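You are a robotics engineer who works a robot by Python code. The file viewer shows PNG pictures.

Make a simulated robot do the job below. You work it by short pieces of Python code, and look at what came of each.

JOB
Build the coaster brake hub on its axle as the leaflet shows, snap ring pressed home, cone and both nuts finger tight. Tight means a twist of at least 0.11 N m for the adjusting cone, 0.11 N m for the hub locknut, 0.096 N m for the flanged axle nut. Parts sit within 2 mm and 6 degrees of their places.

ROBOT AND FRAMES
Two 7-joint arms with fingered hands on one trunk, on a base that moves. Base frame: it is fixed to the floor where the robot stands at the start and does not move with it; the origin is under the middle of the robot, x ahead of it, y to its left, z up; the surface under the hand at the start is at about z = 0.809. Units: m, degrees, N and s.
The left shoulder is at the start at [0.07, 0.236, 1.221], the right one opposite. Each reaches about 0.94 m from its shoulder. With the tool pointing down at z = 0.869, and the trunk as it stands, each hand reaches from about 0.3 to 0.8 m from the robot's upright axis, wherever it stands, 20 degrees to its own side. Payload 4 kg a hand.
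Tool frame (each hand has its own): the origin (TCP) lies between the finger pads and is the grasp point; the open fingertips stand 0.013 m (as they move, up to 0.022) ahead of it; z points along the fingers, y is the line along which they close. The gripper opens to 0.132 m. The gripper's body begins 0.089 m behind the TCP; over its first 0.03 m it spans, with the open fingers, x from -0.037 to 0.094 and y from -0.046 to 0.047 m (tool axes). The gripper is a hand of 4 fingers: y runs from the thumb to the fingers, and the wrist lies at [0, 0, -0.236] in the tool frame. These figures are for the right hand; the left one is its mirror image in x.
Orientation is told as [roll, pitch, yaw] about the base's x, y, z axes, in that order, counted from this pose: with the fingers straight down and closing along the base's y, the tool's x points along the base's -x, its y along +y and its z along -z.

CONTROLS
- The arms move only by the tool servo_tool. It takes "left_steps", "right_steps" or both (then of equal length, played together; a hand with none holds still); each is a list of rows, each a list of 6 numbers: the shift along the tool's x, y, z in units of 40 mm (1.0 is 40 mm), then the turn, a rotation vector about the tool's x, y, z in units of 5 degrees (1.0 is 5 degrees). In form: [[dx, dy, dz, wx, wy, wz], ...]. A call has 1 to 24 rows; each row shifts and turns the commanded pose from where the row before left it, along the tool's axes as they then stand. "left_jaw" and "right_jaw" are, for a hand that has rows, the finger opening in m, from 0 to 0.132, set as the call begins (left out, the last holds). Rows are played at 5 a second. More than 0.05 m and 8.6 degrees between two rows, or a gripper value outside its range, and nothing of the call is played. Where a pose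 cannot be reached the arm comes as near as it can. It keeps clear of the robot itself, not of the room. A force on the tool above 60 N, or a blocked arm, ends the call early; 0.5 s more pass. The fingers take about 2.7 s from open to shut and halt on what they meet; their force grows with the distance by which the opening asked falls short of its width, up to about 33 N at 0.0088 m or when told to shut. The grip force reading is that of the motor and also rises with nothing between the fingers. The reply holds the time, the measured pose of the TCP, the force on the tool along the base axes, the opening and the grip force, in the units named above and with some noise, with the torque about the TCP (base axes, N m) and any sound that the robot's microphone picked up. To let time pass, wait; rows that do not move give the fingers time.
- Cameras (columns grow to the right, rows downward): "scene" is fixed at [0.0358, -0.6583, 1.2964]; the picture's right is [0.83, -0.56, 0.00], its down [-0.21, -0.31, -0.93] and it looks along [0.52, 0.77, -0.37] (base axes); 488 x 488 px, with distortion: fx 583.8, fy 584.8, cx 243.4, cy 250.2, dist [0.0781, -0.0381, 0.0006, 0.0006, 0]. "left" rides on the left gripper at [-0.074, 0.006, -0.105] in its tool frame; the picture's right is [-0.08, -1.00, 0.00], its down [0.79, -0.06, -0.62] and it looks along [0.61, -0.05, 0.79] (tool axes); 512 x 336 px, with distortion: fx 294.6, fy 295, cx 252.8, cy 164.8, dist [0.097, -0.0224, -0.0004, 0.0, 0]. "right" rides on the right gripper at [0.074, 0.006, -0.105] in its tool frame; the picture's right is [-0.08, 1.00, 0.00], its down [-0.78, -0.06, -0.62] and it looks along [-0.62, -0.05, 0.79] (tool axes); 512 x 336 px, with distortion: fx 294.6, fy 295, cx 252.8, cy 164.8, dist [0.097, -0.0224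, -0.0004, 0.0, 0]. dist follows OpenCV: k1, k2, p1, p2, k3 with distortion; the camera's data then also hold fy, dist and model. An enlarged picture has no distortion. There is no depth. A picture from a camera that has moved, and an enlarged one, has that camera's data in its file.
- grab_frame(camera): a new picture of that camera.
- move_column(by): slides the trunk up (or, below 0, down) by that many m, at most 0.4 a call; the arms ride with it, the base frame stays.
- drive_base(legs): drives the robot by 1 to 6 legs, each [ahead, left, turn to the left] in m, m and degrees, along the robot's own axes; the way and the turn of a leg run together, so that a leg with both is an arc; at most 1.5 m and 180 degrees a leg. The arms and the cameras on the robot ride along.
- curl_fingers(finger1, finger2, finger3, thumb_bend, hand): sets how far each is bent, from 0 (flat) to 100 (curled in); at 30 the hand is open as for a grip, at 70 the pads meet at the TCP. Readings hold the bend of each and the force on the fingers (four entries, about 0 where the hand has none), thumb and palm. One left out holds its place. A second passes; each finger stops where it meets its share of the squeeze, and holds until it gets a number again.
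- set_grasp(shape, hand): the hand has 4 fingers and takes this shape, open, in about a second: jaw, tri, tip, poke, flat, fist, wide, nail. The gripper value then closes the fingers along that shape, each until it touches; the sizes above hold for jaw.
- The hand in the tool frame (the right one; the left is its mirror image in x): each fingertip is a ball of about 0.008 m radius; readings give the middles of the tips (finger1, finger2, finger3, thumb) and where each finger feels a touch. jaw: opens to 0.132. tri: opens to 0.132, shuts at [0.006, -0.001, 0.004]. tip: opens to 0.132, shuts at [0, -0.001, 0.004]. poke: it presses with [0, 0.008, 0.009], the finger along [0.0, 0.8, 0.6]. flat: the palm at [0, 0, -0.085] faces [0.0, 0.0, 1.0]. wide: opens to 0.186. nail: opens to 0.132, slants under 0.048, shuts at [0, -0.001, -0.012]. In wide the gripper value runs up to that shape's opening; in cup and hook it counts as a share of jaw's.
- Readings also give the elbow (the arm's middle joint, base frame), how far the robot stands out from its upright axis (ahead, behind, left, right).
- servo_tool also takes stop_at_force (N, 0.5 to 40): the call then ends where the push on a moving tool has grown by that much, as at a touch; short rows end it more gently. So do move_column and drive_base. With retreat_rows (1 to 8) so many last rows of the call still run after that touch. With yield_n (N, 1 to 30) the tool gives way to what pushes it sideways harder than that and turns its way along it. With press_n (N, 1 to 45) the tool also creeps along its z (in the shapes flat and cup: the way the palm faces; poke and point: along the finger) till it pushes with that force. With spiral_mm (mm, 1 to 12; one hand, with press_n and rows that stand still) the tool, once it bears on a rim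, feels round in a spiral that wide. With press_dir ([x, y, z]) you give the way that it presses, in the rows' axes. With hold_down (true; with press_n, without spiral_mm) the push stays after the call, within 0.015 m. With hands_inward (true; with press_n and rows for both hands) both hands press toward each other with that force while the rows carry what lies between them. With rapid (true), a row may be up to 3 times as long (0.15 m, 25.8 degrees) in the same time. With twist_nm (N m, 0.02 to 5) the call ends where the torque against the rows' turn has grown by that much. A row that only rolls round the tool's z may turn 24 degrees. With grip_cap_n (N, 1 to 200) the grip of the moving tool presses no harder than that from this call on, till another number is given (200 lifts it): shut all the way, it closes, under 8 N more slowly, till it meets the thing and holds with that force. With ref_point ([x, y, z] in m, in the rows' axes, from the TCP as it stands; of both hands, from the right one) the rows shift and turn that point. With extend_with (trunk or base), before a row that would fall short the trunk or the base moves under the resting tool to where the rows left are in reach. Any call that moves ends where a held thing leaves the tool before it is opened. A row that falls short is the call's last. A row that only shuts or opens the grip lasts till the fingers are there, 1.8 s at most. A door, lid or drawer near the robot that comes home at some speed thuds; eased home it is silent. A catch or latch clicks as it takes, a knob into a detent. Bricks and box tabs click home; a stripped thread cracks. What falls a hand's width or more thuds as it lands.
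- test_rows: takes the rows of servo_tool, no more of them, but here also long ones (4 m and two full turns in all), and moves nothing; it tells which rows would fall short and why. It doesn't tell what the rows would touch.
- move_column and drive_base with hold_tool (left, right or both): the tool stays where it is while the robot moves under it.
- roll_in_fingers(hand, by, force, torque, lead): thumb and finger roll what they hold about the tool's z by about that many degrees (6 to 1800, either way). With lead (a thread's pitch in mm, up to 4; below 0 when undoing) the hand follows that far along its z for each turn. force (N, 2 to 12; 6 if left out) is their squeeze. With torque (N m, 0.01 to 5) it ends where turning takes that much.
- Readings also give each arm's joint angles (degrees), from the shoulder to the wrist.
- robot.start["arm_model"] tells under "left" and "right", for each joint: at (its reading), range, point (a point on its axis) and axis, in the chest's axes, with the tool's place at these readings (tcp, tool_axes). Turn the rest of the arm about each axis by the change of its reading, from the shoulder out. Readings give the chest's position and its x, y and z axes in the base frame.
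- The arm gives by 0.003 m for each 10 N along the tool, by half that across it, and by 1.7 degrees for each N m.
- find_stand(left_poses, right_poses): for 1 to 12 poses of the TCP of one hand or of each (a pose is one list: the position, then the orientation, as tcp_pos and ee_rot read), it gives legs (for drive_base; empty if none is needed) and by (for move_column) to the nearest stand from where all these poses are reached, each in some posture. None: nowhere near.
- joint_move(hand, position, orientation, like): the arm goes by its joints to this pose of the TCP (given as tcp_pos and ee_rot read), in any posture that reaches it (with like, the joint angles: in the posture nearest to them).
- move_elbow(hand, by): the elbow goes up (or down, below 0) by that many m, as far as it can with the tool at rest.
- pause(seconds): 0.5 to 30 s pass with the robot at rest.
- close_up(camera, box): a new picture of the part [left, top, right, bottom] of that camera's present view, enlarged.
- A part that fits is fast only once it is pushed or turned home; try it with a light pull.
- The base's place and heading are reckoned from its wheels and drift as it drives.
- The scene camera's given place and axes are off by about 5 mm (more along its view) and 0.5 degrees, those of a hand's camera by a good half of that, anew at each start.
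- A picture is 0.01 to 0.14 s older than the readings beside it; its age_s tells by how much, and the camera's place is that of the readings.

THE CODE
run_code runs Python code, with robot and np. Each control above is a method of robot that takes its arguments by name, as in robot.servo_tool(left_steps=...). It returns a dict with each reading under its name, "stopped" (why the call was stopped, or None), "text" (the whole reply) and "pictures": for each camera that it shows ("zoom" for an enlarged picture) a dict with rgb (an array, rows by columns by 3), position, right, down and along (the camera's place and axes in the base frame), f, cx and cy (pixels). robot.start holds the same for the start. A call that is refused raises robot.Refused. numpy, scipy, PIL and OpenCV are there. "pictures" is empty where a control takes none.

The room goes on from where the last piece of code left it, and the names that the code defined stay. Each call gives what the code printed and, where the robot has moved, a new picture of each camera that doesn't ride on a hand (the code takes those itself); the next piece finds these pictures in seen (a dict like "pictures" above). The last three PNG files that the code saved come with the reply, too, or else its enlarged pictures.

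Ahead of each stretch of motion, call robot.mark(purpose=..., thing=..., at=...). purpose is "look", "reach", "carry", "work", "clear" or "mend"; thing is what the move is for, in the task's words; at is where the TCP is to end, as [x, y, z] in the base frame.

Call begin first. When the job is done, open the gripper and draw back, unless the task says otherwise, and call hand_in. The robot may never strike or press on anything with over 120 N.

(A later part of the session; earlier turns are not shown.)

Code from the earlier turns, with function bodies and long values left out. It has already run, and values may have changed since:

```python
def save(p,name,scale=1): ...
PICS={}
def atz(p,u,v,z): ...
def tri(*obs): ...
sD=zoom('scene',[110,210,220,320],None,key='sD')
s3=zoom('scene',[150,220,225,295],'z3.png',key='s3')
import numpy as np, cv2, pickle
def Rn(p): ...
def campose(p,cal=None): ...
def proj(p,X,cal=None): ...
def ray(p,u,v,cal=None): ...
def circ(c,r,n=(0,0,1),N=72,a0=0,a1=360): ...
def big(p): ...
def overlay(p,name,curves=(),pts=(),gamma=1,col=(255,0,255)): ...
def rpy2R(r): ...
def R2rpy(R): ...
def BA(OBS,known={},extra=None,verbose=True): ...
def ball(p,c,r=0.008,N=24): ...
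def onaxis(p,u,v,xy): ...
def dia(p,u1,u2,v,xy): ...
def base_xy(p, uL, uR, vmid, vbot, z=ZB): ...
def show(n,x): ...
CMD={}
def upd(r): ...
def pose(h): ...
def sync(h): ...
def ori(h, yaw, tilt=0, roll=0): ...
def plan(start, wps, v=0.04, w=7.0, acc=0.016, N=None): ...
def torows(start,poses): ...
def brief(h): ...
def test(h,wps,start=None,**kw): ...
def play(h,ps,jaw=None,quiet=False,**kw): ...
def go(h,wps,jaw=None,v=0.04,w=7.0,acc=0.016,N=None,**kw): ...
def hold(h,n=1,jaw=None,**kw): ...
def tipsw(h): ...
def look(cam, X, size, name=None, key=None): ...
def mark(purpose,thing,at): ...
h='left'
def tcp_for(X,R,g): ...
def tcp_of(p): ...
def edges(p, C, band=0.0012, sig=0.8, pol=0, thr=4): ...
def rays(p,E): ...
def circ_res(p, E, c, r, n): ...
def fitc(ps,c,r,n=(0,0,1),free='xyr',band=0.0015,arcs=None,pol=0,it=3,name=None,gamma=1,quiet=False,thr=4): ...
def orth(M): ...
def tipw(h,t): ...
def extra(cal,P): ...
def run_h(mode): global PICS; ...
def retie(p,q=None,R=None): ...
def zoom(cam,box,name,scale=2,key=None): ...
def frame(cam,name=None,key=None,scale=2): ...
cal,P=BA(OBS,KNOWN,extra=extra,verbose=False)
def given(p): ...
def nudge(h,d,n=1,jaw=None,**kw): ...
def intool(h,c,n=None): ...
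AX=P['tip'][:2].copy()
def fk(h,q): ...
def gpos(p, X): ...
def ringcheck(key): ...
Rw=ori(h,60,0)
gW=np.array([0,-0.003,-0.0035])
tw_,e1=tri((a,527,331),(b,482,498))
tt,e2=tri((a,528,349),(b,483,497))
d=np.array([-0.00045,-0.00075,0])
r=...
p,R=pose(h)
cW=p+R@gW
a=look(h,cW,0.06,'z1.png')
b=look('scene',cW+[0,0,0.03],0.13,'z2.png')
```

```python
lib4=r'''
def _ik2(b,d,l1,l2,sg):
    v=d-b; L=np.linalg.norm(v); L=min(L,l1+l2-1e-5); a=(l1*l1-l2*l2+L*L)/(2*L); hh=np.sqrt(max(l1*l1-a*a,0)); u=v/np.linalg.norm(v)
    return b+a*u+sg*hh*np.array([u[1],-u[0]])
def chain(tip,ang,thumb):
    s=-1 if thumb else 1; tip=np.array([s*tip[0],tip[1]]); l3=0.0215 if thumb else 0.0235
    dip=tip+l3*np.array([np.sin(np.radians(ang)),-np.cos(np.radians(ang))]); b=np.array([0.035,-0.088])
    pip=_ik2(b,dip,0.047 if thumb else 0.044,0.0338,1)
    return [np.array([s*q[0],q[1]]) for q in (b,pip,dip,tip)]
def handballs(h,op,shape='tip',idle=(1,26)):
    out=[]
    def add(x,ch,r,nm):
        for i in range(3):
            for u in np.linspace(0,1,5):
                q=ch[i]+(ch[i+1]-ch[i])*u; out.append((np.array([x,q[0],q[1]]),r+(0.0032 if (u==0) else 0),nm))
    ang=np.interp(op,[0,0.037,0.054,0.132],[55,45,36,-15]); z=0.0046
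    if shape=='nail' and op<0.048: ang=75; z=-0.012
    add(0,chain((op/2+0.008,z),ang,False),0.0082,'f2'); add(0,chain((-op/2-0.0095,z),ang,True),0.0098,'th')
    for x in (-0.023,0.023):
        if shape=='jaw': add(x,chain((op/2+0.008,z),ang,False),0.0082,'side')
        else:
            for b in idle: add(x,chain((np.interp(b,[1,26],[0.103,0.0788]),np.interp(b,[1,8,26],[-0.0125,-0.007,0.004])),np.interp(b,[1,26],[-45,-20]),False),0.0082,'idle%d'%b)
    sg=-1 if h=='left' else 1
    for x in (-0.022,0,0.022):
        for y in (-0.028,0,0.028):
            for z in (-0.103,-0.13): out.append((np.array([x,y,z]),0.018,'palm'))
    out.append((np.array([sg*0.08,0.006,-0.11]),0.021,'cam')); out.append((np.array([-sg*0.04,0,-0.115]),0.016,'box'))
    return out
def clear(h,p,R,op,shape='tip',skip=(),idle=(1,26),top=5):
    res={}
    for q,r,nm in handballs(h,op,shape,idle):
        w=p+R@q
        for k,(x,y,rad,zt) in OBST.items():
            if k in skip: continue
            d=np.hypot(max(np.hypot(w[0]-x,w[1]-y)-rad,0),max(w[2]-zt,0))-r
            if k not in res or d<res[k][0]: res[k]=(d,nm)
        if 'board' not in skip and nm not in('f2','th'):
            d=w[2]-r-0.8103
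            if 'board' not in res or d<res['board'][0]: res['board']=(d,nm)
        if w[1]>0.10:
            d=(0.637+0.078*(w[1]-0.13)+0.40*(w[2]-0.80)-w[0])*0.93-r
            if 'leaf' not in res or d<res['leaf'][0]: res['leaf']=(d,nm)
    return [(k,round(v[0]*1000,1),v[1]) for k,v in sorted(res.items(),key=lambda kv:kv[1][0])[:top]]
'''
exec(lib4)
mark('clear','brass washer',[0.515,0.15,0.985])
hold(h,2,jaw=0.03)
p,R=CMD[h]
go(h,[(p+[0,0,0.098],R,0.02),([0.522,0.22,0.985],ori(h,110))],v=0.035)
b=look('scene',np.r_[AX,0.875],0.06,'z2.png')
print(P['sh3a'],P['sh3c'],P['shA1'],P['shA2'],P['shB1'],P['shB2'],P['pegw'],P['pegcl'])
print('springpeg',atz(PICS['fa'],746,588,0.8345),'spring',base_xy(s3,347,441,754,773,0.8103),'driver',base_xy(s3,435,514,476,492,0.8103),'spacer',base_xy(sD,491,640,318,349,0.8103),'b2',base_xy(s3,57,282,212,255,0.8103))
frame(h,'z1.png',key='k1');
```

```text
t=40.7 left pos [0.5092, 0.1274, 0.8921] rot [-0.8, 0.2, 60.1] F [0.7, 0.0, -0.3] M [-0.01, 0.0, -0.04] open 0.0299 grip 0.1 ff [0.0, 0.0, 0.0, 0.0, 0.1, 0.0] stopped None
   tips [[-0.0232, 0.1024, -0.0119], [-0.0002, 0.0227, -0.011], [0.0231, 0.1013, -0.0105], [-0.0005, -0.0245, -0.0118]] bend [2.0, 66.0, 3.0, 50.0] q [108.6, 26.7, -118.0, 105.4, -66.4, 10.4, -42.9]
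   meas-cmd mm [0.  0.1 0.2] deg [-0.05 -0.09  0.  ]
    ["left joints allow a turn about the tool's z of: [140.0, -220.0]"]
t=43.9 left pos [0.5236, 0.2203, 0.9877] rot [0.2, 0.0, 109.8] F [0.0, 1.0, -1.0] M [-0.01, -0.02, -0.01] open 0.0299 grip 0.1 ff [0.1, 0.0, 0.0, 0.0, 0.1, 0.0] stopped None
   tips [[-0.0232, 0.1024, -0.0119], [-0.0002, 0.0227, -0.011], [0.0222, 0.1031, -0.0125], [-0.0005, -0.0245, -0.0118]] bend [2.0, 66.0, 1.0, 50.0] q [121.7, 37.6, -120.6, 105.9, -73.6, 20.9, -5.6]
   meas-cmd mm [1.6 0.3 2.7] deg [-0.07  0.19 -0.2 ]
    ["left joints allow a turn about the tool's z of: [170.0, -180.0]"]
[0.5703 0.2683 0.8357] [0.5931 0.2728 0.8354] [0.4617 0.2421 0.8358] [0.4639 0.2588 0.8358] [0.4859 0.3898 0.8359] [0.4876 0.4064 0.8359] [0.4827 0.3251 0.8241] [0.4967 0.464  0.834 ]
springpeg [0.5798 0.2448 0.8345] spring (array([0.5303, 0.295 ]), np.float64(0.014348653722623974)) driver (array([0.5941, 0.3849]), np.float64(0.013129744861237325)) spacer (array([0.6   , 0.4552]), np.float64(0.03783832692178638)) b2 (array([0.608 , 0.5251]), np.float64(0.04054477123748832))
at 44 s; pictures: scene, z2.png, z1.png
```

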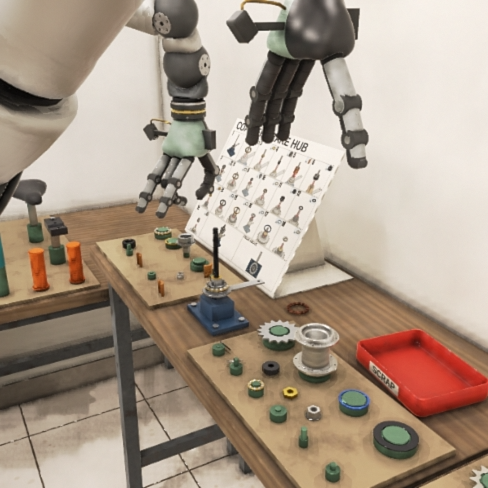

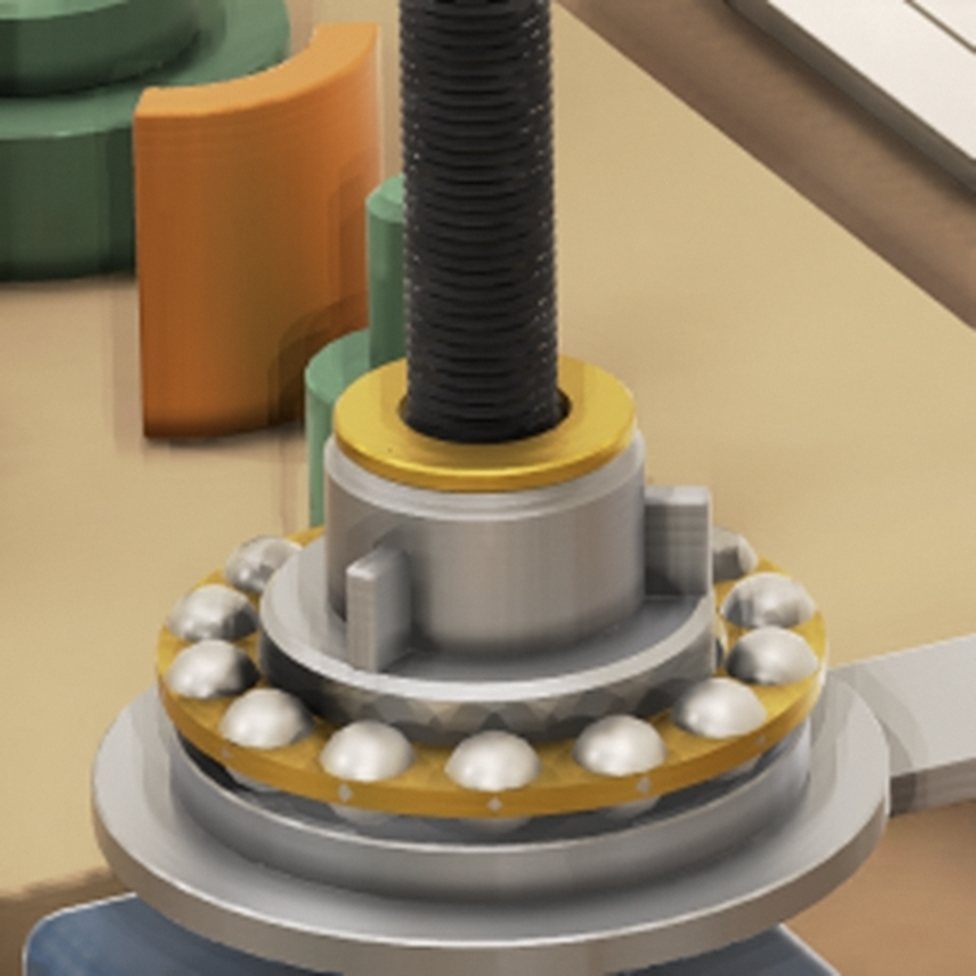

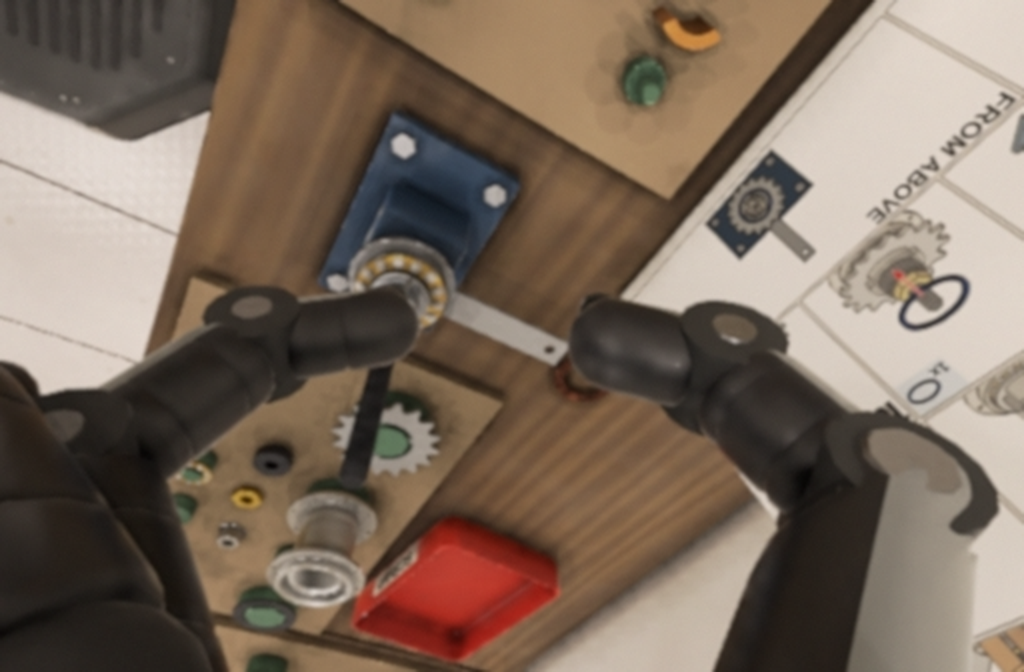

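```python
OBST={'shA1':(0.4635,0.2405,0.003,0.836),'shA2':(0.4688,0.2500,0.003,0.836),'shA3':(0.4655,0.2600,0.003,0.836),
'shB1':(0.4873,0.3880,0.003,0.836),'shB2':(0.4928,0.3978,0.003,0.836),'shB3':(0.489,0.408,0.003,0.836),
'shC1':(0.572,0.270,0.003,0.836),'shC2':(0.5825,0.267,0.003,0.836),'shC3':(0.5915,0.274,0.003,0.836),
'springpeg':(0.5798,0.2448,0.008,0.823),'springpin':(0.5798,0.2448,0.004,0.835),'wpeg':(0.4827,0.3251,0.009,0.824),
'b1peg':(0.587,0.3147,0.0203,0.8223),'b1pin':(0.587,0.3147,0.0137,0.8295),'driver':(0.594,0.385,0.0212,0.847),'drivertop':(0.594,0.385,0.0172,0.858),
'spacer':(0.600,0.455,0.020,0.825),'b2':(0.608,0.525,0.021,0.8295),'clutch':(0.512,0.501,0.015,0.828),'clpeg':(0.4967,0.464,0.008,0.823),'clpin':(0.4967,0.464,0.0045,0.834),
'spring':(0.5303,0.295,0.0072,0.8225),'axle':(AX[0],AX[1],0.0047,0.9702),'disc':(AX[0],AX[1],0.025,0.857),'b1':(AX[0],AX[1],0.021,0.867),'block':(AX[0],AX[1],0.037,0.845),'plate':(AX[0],AX[1],0.066,0.815)}
SP=np.array([0.5303,0.295,0.8203]); g=np.array([0,-0.0002,0.0046])
for yaw in (-10,0,10,60,70,80,90,100,110,120,140,160,170,180,190):
    R=ori(h,yaw); print(yaw,clear(h,tcp_for(SP,R,g),R,0.024,skip=('spring','board'),top=3))
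```

```text
-10 [('driver', np.float64(-5.3), 'idle1'), ('drivertop', np.float64(-1.3), 'idle1'), ('shB2', np.float64(21.4), 'idle1')]
0 [('shB2', np.float64(3.4), 'idle1'), ('driver', np.float64(9.5), 'idle1'), ('shB3', np.float64(9.6), 'idle1')]
10 [('shB1', np.float64(-5.6), 'idle1'), ('shB2', np.float64(-4.9), 'idle1'), ('shB3', np.float64(4.3), 'idle1')]
60 [('shC1', np.float64(-4.8), 'th'), ('wpeg', np.float64(3.9), 'f2'), ('shC2', np.float64(5.9), 'th')]
70 [('shC1', np.float64(-2.1), 'th'), ('wpeg', np.float64(5.5), 'f2'), ('shC2', np.float64(6.8), 'th')]
80 [('shC1', np.float64(3.1), 'th'), ('b1peg', np.float64(4.5), 'th'), ('b1pin', np.float64(6.8), 'th')]
90 [('shA3', np.float64(1.2), 'idle26'), ('b1peg', np.float64(1.2), 'th'), ('b1pin', np.float64(1.8), 'th')]
100 [('shA3', np.float64(-6.7), 'idle26'), ('b1pin', np.float64(-1.7), 'th'), ('shA2', np.float64(-0.8), 'idle26')]
110 [('shA2', np.float64(-8.2), 'idle26'), ('shA1', np.float64(-5.3), 'idle26'), ('b1pin', np.float64(-2.7), 'th')]
120 [('b1pin', np.float64(-1.2), 'th'), ('shA1', np.float64(-0.2), 'idle26'), ('b1peg', np.float64(-0.1), 'th')]
140 [('shA2', np.float64(-6.3), 'idle26'), ('shA3', np.float64(-4.8), 'idle26'), ('shA1', np.float64(-2.3), 'idle26')]
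160 [('shA2', np.float64(7.8), 'idle26'), ('shA1', np.float64(8.2), 'idle26'), ('plate', np.float64(13.4), 'idle26')]
170 [('plate', np.float64(14.2), 'idle1'), ('shA2', np.float64(20.1), 'idle26'), ('shA1', np.float64(20.2), 'idle26')]
180 [('plate', np.float64(14.2), 'idle1'), ('springpin', np.float64(19.3), 'idle26'), ('block', np.float64(20.0), 'idle1')]
190 [('springpin', np.float64(7.7), 'idle26'), ('springpeg', np.float64(9.6), 'idle26'), ('plate', np.float64(13.3), 'idle26')]
at 44 s; pictures: none, as the robot has not moved
```

```python
Rs=ori(h,172)
mark('reach','spring',tcp_for(SP,Rs,g))
upd(robot.set_grasp(shape='tip',hand=h))
go(h,[([0.530,0.295,0.955],ori(h,160),0.04),(tcp_for(SP+[0,0,0.024],Rs,g),Rs)],jaw=0.025,v=0.03,N=12)
tw=tipsw(h); print('pinch mid',(tw[1]+tw[3])/2)
a=look(h,SP+[0,0,0.008],0.08,None,key='p1'); overlay(a,'z1.png',[ball(a,tw[1],0.008,48),ball(a,tw[3],0.009,48),circ(SP+[0,0,0.0005],0.0065)],list(tw),gamma=0.8)
b=look('scene',SP+[0,0,0.015],0.09,None,key='p1s'); overlay(b,'z2.png',[ball(b,tw[1],0.008,48),ball(b,tw[3],0.009,48)],list(tw),gamma=0.7);
```

```text
t=48.4 left pos [0.533, 0.295, 0.851] rot [0.0, 0.2, 171.8] F [-0.1, 0.2, -0.1] M [-0.02, 0.05, 0.01] open 0.0254 grip 0.0 ff [0.0, 0.0, 0.0, 0.0, 0.0, 0.1] stopped None
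   tips [[-0.0233, 0.1014, -0.0115], [-0.0001, 0.0195, 0.0051], [0.023, 0.1033, -0.0125], [0.0001, -0.0216, 0.003]] bend [3.0, 63.0, 2.0, 62.0] q [106.3, 45.4, -124.4, 99.9, -65.6, 7.1, 44.5]
   meas-cmd mm [2.7 0.2 2.1] deg [-0.03 -0.2  -0.2 ]
    ["left joints allow a turn about the tool's z of: [220.0, -130.0]"]
pinch mid [0.5332 0.296  0.847 ]
at 48 s; pictures: scene, z1.png, z2.png
```

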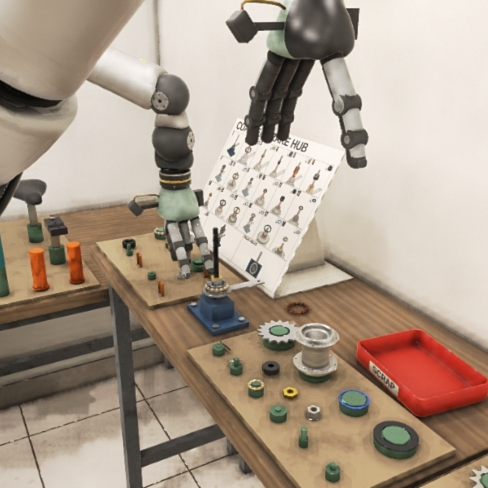

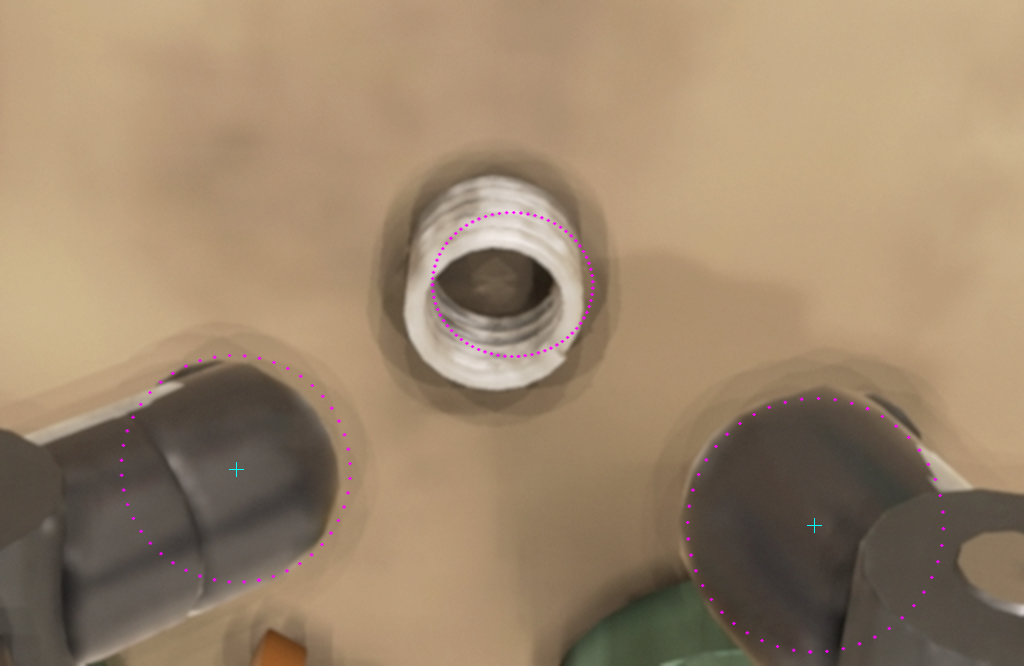

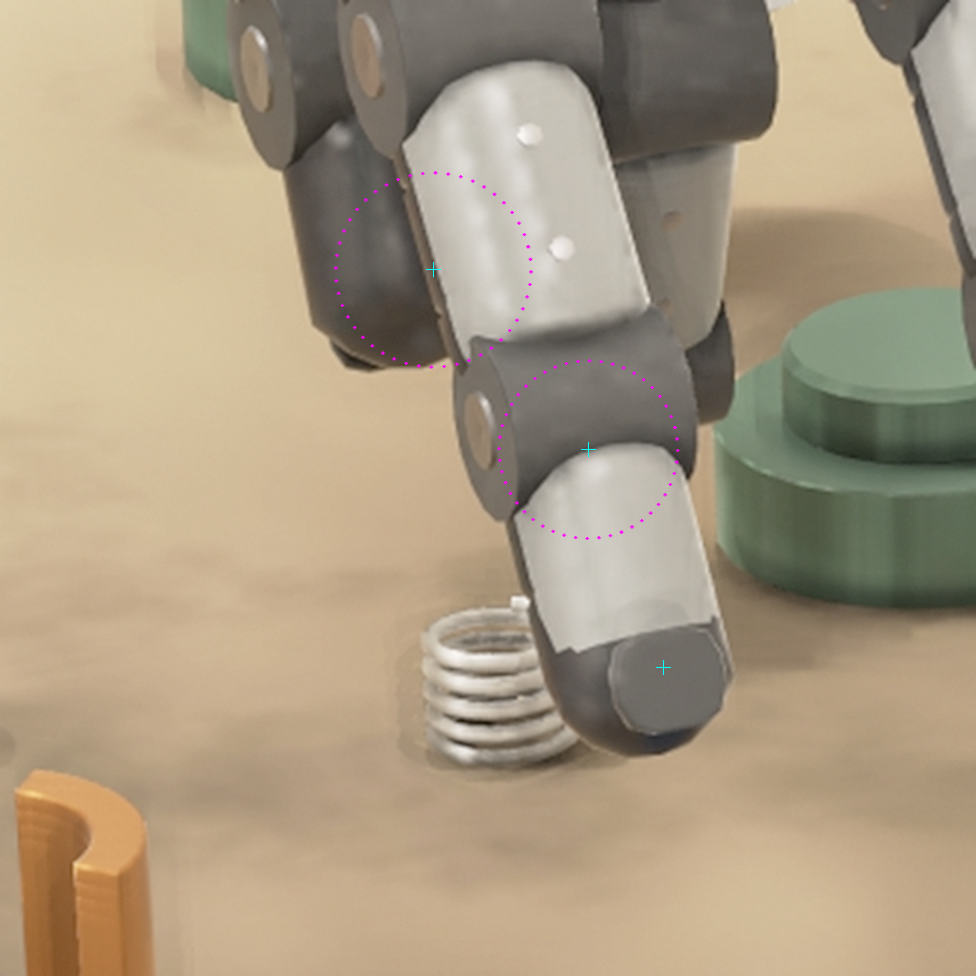

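```python
cs=atz(a,495,281,0.816); print(cs)
p,R=pose(h); d=cs[:2]-(p+R@[0,-0.0008,0.004])[:2]; print(d)
pc,Rc=CMD[h]
go(h,[(np.r_[pc[:2]+d,pc[2]-0.012],Rc,0.006),(np.r_[pc[:2]+d,pc[2]-(p[2]-0.8238)],Rc)],v=0.008,stop_at_force=1.8)
tw=tipsw(h); print('pinch mid',(tw[1]+tw[3])/2)
a=look(h,SP,0.06,None,key='p2'); overlay(a,'z1.png',[ball(a,tw[1],0.008,48),ball(a,tw[3],0.009,48)],list(tw)+[(tw[1]+tw[3])/2],gamma=0.8)
b=look('scene',SP,0.06,None,key='p2s'); overlay(b,'z2.png',[ball(b,tw[1],0.008,48),ball(b,tw[3],0.009,48)],list(tw),gamma=0.7);
```

```text
[0.5323 0.2934 0.816 ]
[-0.0008 -0.0024]
t=50.0 left pos [0.5323, 0.2926, 0.824] rot [0.0, 0.2, 171.8] F [0.3, 0.8, 0.1] M [0.0, -0.03, 0.01] open 0.0254 grip 0.0 ff [0.1, 0.0, 0.0, 0.0, 0.0, 0.0] stopped None
   tips [[-0.0228, 0.1018, -0.0121], [-0.0001, 0.0195, 0.0051], [0.023, 0.1033, -0.0125], [0.0001, -0.0216, 0.003]] bend [1.0, 63.0, 1.0, 62.0] q [102.8, 44.4, -124.6, 98.4, -63.2, 5.1, 44.3]
   meas-cmd mm [2.9 0.2 2.3] deg [-0.03 -0.2  -0.2 ]
    ["left joints allow a turn about the tool's z of: [220.0, -130.0]"]
pinch mid [0.5325 0.2936 0.82  ]
at 50 s; pictures: scene, z1.png, z2.png
```

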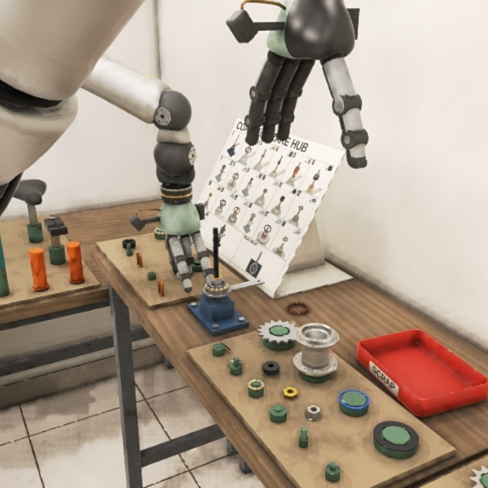

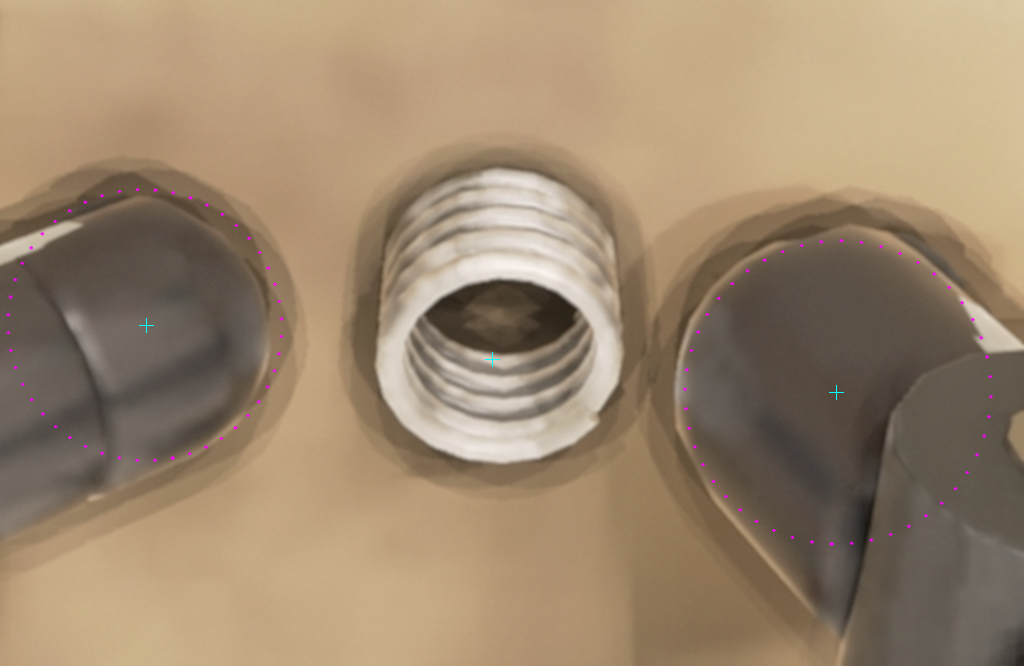

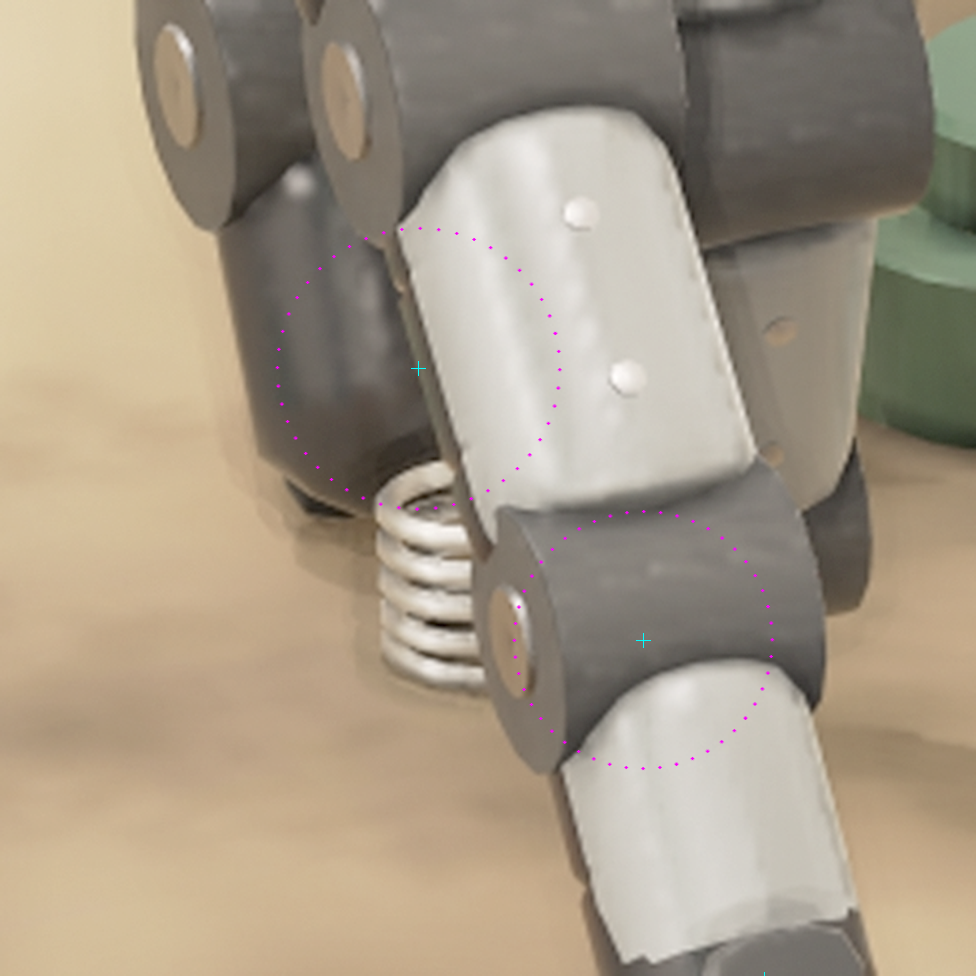

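```python
pc,Rc=CMD[h]
play(h,[(pc-Rc[:,1]*0.0013-[0,0,0.001],Rc)]*2)
hold(h,4,jaw=0.0,grip_cap_n=4)
tw=tipsw(h); print('pinch mid',(tw[1]+tw[3])/2)
a=look(h,SP,0.06,None,key='p3'); overlay(a,'z1.png',[],list(tw)+[(tw[1]+tw[3])/2],gamma=0.8)
b=look('scene',SP,0.06,'z2.png',key='p3s')
```

```text
t=50.6 left pos [0.5314, 0.2933, 0.8228] rot [0.0, 0.2, 171.8] F [-0.4, -0.3, 1.6] M [-0.02, -0.01, 0.01] open 0.0251 grip 0.0 ff [0.0, 0.0, 0.0, 0.1, 1.6, 0.0] stopped None
   tips [[-0.0228, 0.1018, -0.0121], [-0.0001, 0.0195, 0.0051], [0.023, 0.1033, -0.0125], [0.0005, -0.0208, 0.0034]] bend [1.0, 63.0, 1.0, 62.0] q [102.8, 44.5, -124.6, 98.3, -63.2, 5.1, 44.1]
   meas-cmd mm [ 1.8 -0.4  2.1] deg [-0.03 -0.2  -0.2 ]
    ["left joints allow a turn about the tool's z of: [220.0, -130.0]"]
t=52.1 left pos [0.5315, 0.2936, 0.8229] rot [-0.1, 0.2, 171.8] F [0.3, 0.7, 2.3] M [0.04, 0.03, -0.02] open 0.0122 grip 3.5 ff [0.0, 3.4, 0.0, 0.0, 6.1, 0.0] stopped None
   tips [[-0.0236, 0.096, -0.0066], [0.0, 0.0129, 0.005], [0.0233, 0.0965, -0.0067], [0.0003, -0.0159, 0.0029]] bend [8.0, 67.0, 8.0, 66.0] q [102.8, 44.4, -124.6, 98.2, -63.2, 5.1, 44.1]
   meas-cmd mm [ 1.9 -0.1  2.2] deg [ 0.07 -0.21 -0.2 ]
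    ["left joints allow a turn about the tool's z of: [220.0, -130.0]"]
pinch mid [0.5319 0.2951 0.819 ]
at 52 s; pictures: scene, z1.png, z2.png
```

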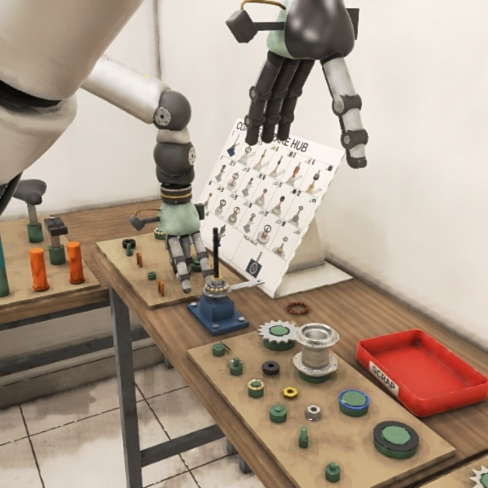

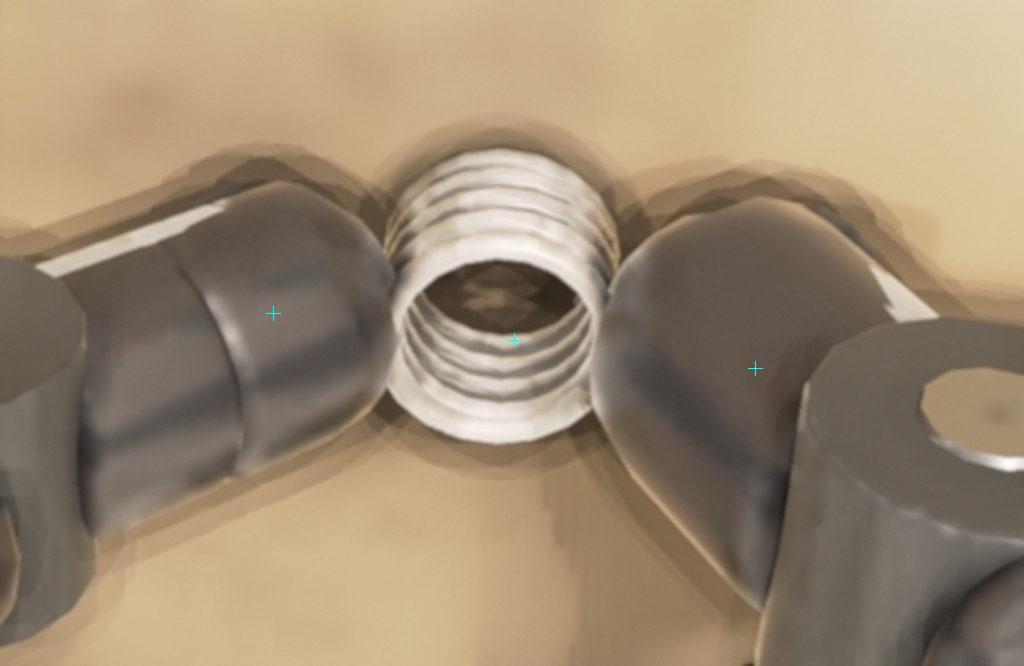

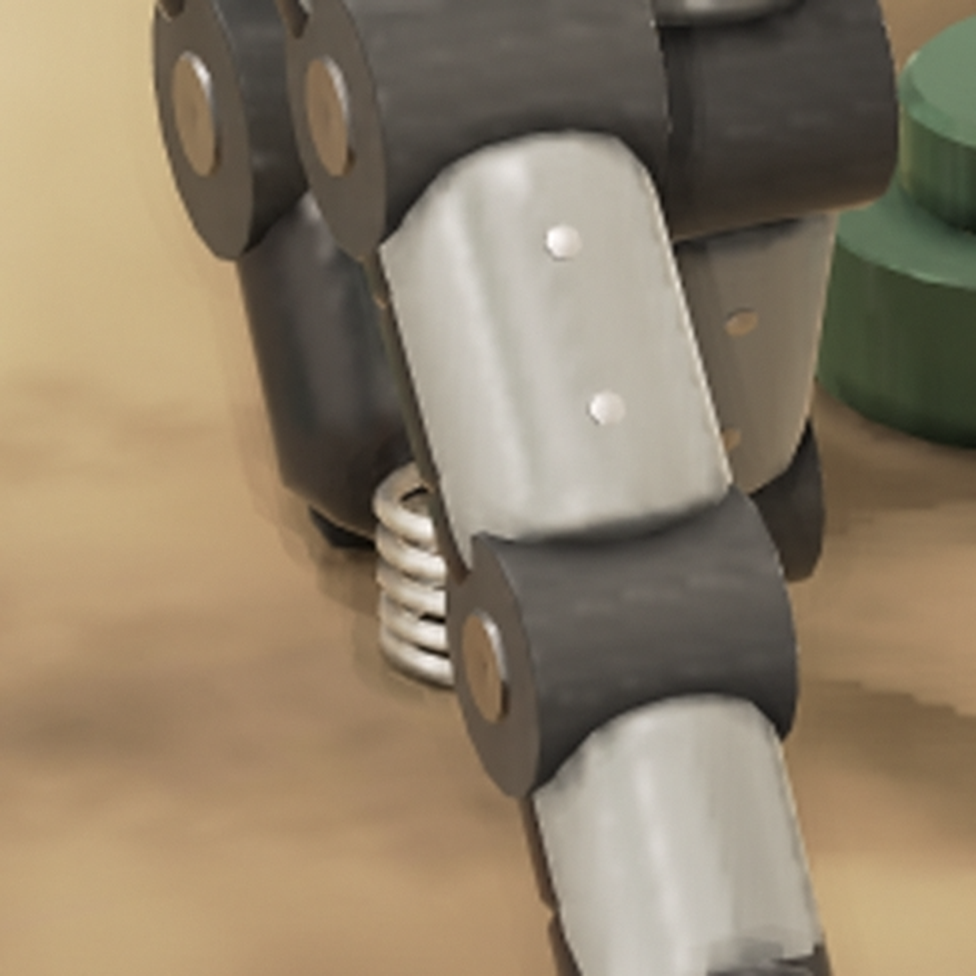

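```python
gS=np.array([0,-0.0005,0.013])
mark('carry','spring',[AX[0],AX[1],0.894])
p,R=CMD[h]
go(h,[(p+[0,0,0.03],R,0.01,0.01),(p+[-0.003,-0.015,0.13],ori(h,130),0.05),(tcp_for([AX[0]+0.004,AX[1]+0.05,0.995],Rw,gS),ori(h,70),0.03),(tcp_for(np.r_[AX,0.985],Rw,gS),Rw)],v=0.035)
p,R=pose(h); cW=p+R@gS
a=look(h,cW-[0,0,0.004],0.05,None,key='p4'); overlay(a,'z1.png',[circ(cW,0.0072),circ(P['tip'],0.0035)],gamma=0.7)
b=look('scene',cW-[0,0,0.003],0.05,None,key='p4s'); overlay(b,'z2.png',[circ(cW,0.0072),circ(P['tip'],0.0035)],gamma=0.7);
```

```text
t=57.0 left pos [0.513, 0.1258, 0.9998] rot [-0.2, -0.2, 59.9] F [-0.6, -0.6, -0.8] M [-0.01, 0.0, 0.0] open 0.0101 grip 4.1 ff [0.0, 3.2, 0.0, 0.0, 3.3, 0.0] stopped None
   tips [[-0.0231, 0.086, 0.0001], [-0.0002, 0.0111, 0.0049], [0.0232, 0.0859, -0.0009], [-0.0004, -0.0134, 0.0024]] bend [18.0, 68.0, 18.0, 66.0] q [124.4, 25.0, -120.3, 106.2, -67.4, 25.2, -42.1]
   meas-cmd mm [ 0.4 -1.3  1.8] deg [ 0.07 -0.27 -0.1 ]
    ["left joints allow a turn about the tool's z of: [140.0, -210.0]"]
at 57 s; pictures: scene, z1.png, z2.png
```

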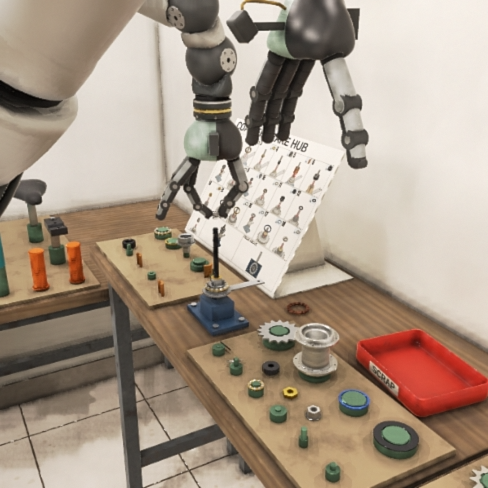

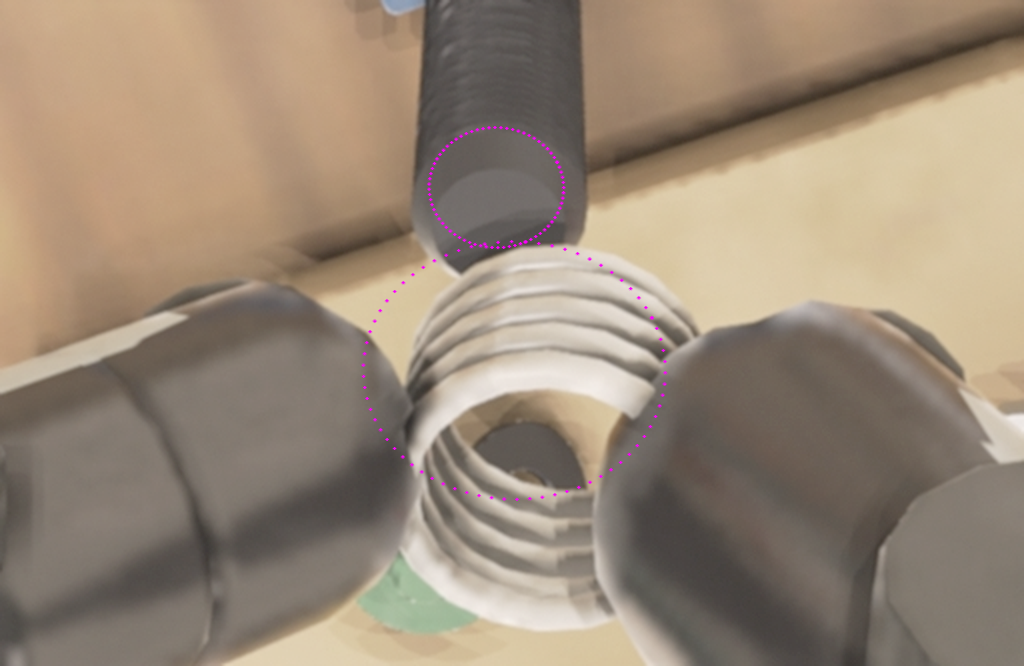

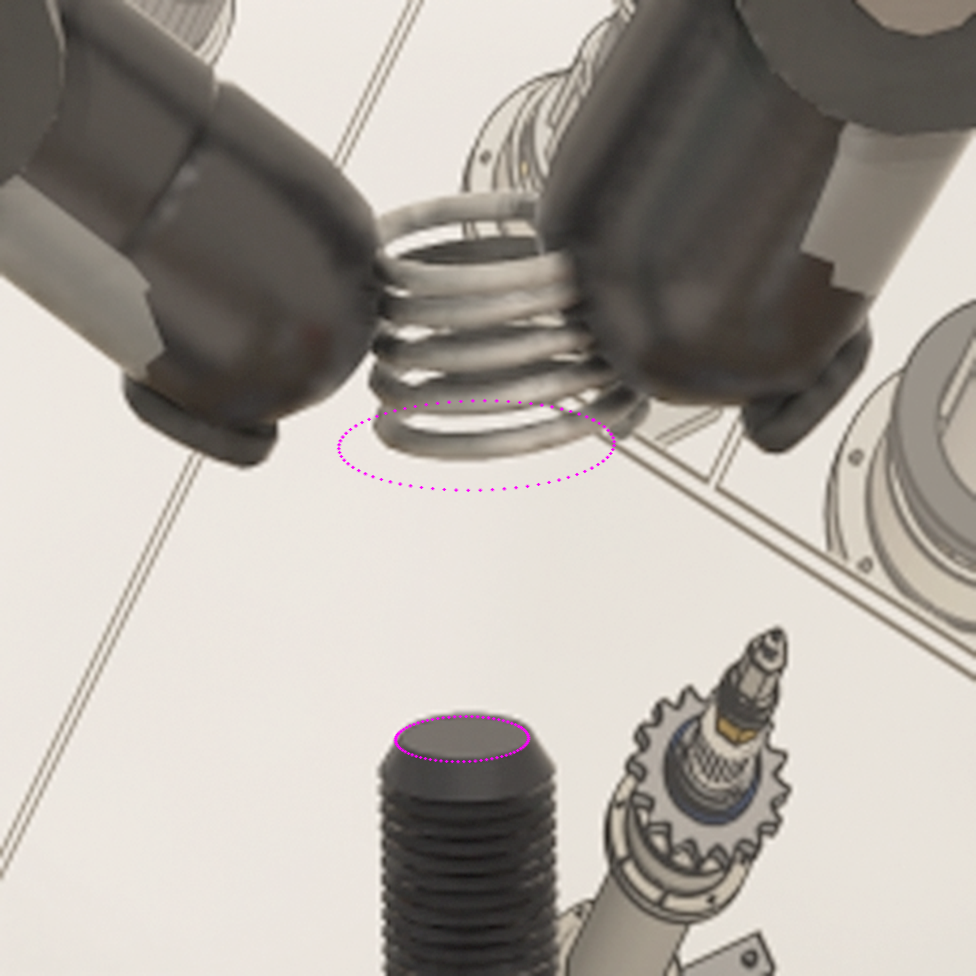

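```python
ct,_,_=fitc(a,atz(a,499,228,0.9702),0.0035,free='xy',band=0.0004,arcs=[[(-10,130)]],quiet=True); u=proj(a,ct); print(u)
tw_,e1=tri((a,555,368),(b,511.5,420)); tt,e2=tri((a,*u),(b,466,736))
d=tt-tw_; print(tw_,e1,tt,e2,d*1000,intool(h,tw_))
p,R=CMD[h]; dd=np.r_[d[:2],0]
r=go(h,[(p+dd+[0,0,-0.008],R,0.003),(p+dd+[0,0,d[2]+0.0025],R)],v=0.005,grip_cap_n=2)
p,R=pose(h); cW=p+R@gS
a=look(h,cW,0.04,None,key='p5'); overlay(a,'z1.png',[],gamma=0.7)
b=look('scene',cW,0.04,None,key='p5s'); overlay(b,'z2.png',[],gamma=0.7);
```

```text
[498.4949 228.4129]
[0.5157 0.1255 0.9878] [0.0, 0.0] [0.5123 0.1251 0.971 ] [0.0, 0.0] [ -3.3965  -0.4284 -16.757 ] [-0.0011 -0.0024  0.0121]
t=58.2 left pos [0.5097, 0.127, 0.9854] rot [-0.2, -0.2, 59.9] F [0.4, -0.2, 0.4] M [-0.02, -0.01, 0.02] open 0.0091 grip 1.5 ff [0.0, 1.8, 0.1, 0.0, 1.8, 0.0] stopped None
   tips [[-0.0232, 0.0922, -0.005], [-0.0002, 0.0111, 0.0049], [0.0229, 0.0921, -0.0032], [0.0002, -0.0154, 0.0029]] bend [11.0, 68.0, 11.0, 67.0] q [123.0, 25.3, -120.5, 107.3, -66.7, 23.3, -41.2]
   meas-cmd mm [0.5 0.3 1.7] deg [ 0.07 -0.27 -0.1 ]
    ["left joints allow a turn about the tool's z of: [140.0, -210.0]"]
at 58 s; pictures: scene, z1.png, z2.png
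```

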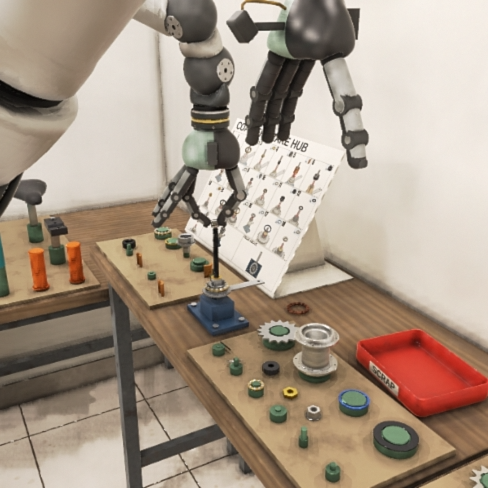

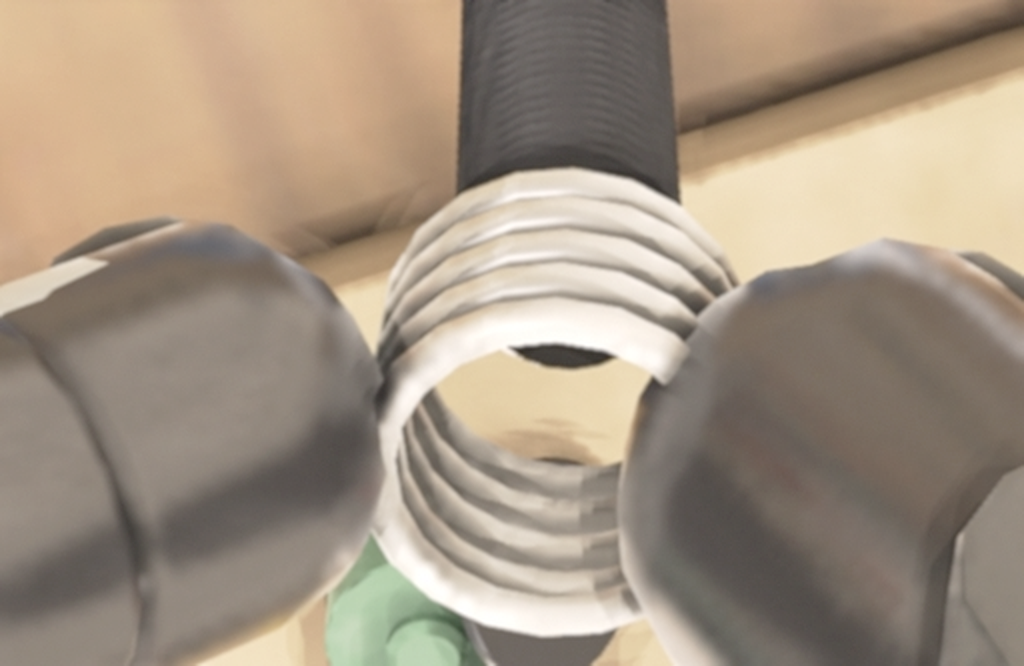

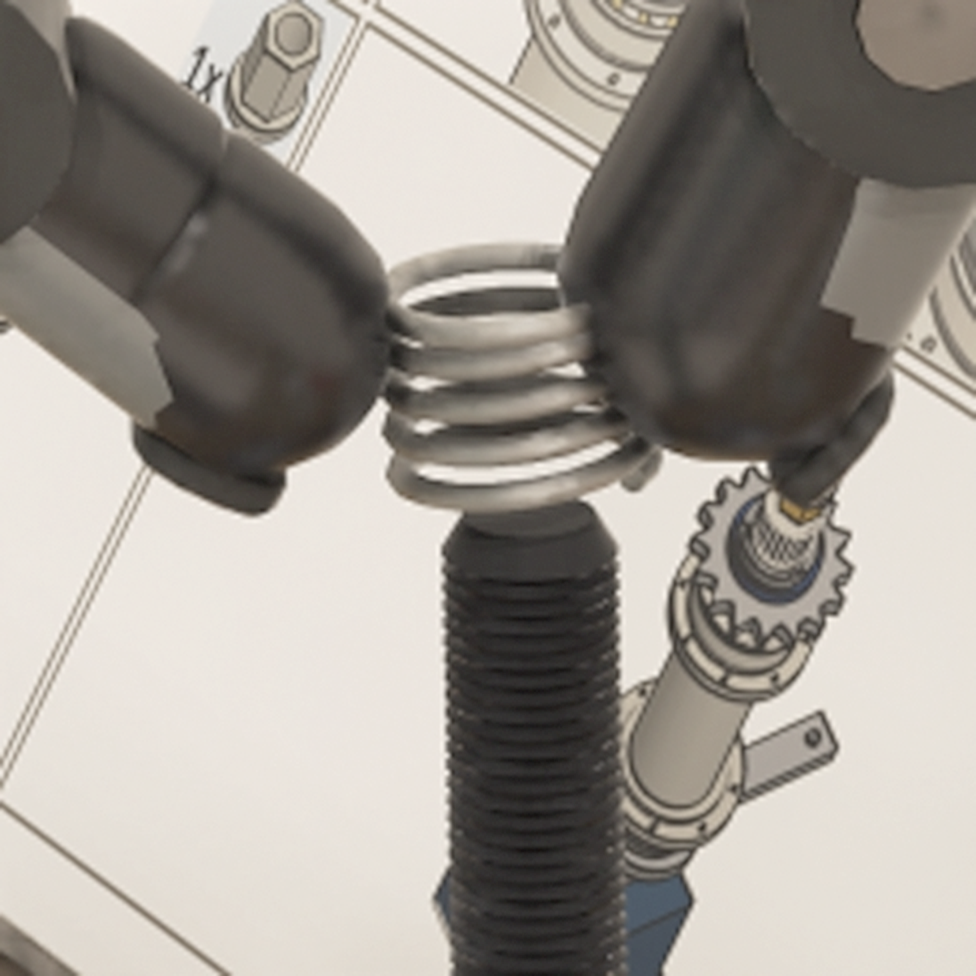

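```python
p,R=CMD[h]; dd=-R[:,1]*0.0005
r=go(h,[(p+dd+[0,0,-0.002],R,0.001),(p+dd+[0,0,-0.018],R)],v=0.003,stop_at_force=4)
p,R=pose(h); cW=p+R@gS
a=look(h,cW,0.05,None,key='p6'); overlay(a,'z1.png',[],gamma=0.7)
b=look('scene',cW,0.05,None,key='p6s'); overlay(b,'z2.png',[],gamma=0.7);
```

```text
t=59.9 left pos [0.5108, 0.126, 0.969] rot [-0.2, -0.2, 59.9] F [-0.1, -0.1, 1.2] M [0.01, -0.01, -0.02] open 0.0092 grip 2.2 ff [0.1, 2.1, 0.0, 0.1, 1.8, 0.1] stopped None
   tips [[-0.0225, 0.0939, -0.0063], [-0.0002, 0.0111, 0.0049], [0.0227, 0.0964, -0.0072], [0.0002, -0.0154, 0.0029]] bend [10.0, 68.0, 7.0, 67.0] q [121.0, 25.0, -121.0, 107.1, -65.7, 21.4, -40.9]
   meas-cmd mm [ 1.2 -0.5  3.3] deg [ 0.07 -0.27 -0.1 ]
    ["left joints allow a turn about the tool's z of: [140.0, -210.0]"]
at 60 s; pictures: scene, z1.png, z2.png
```

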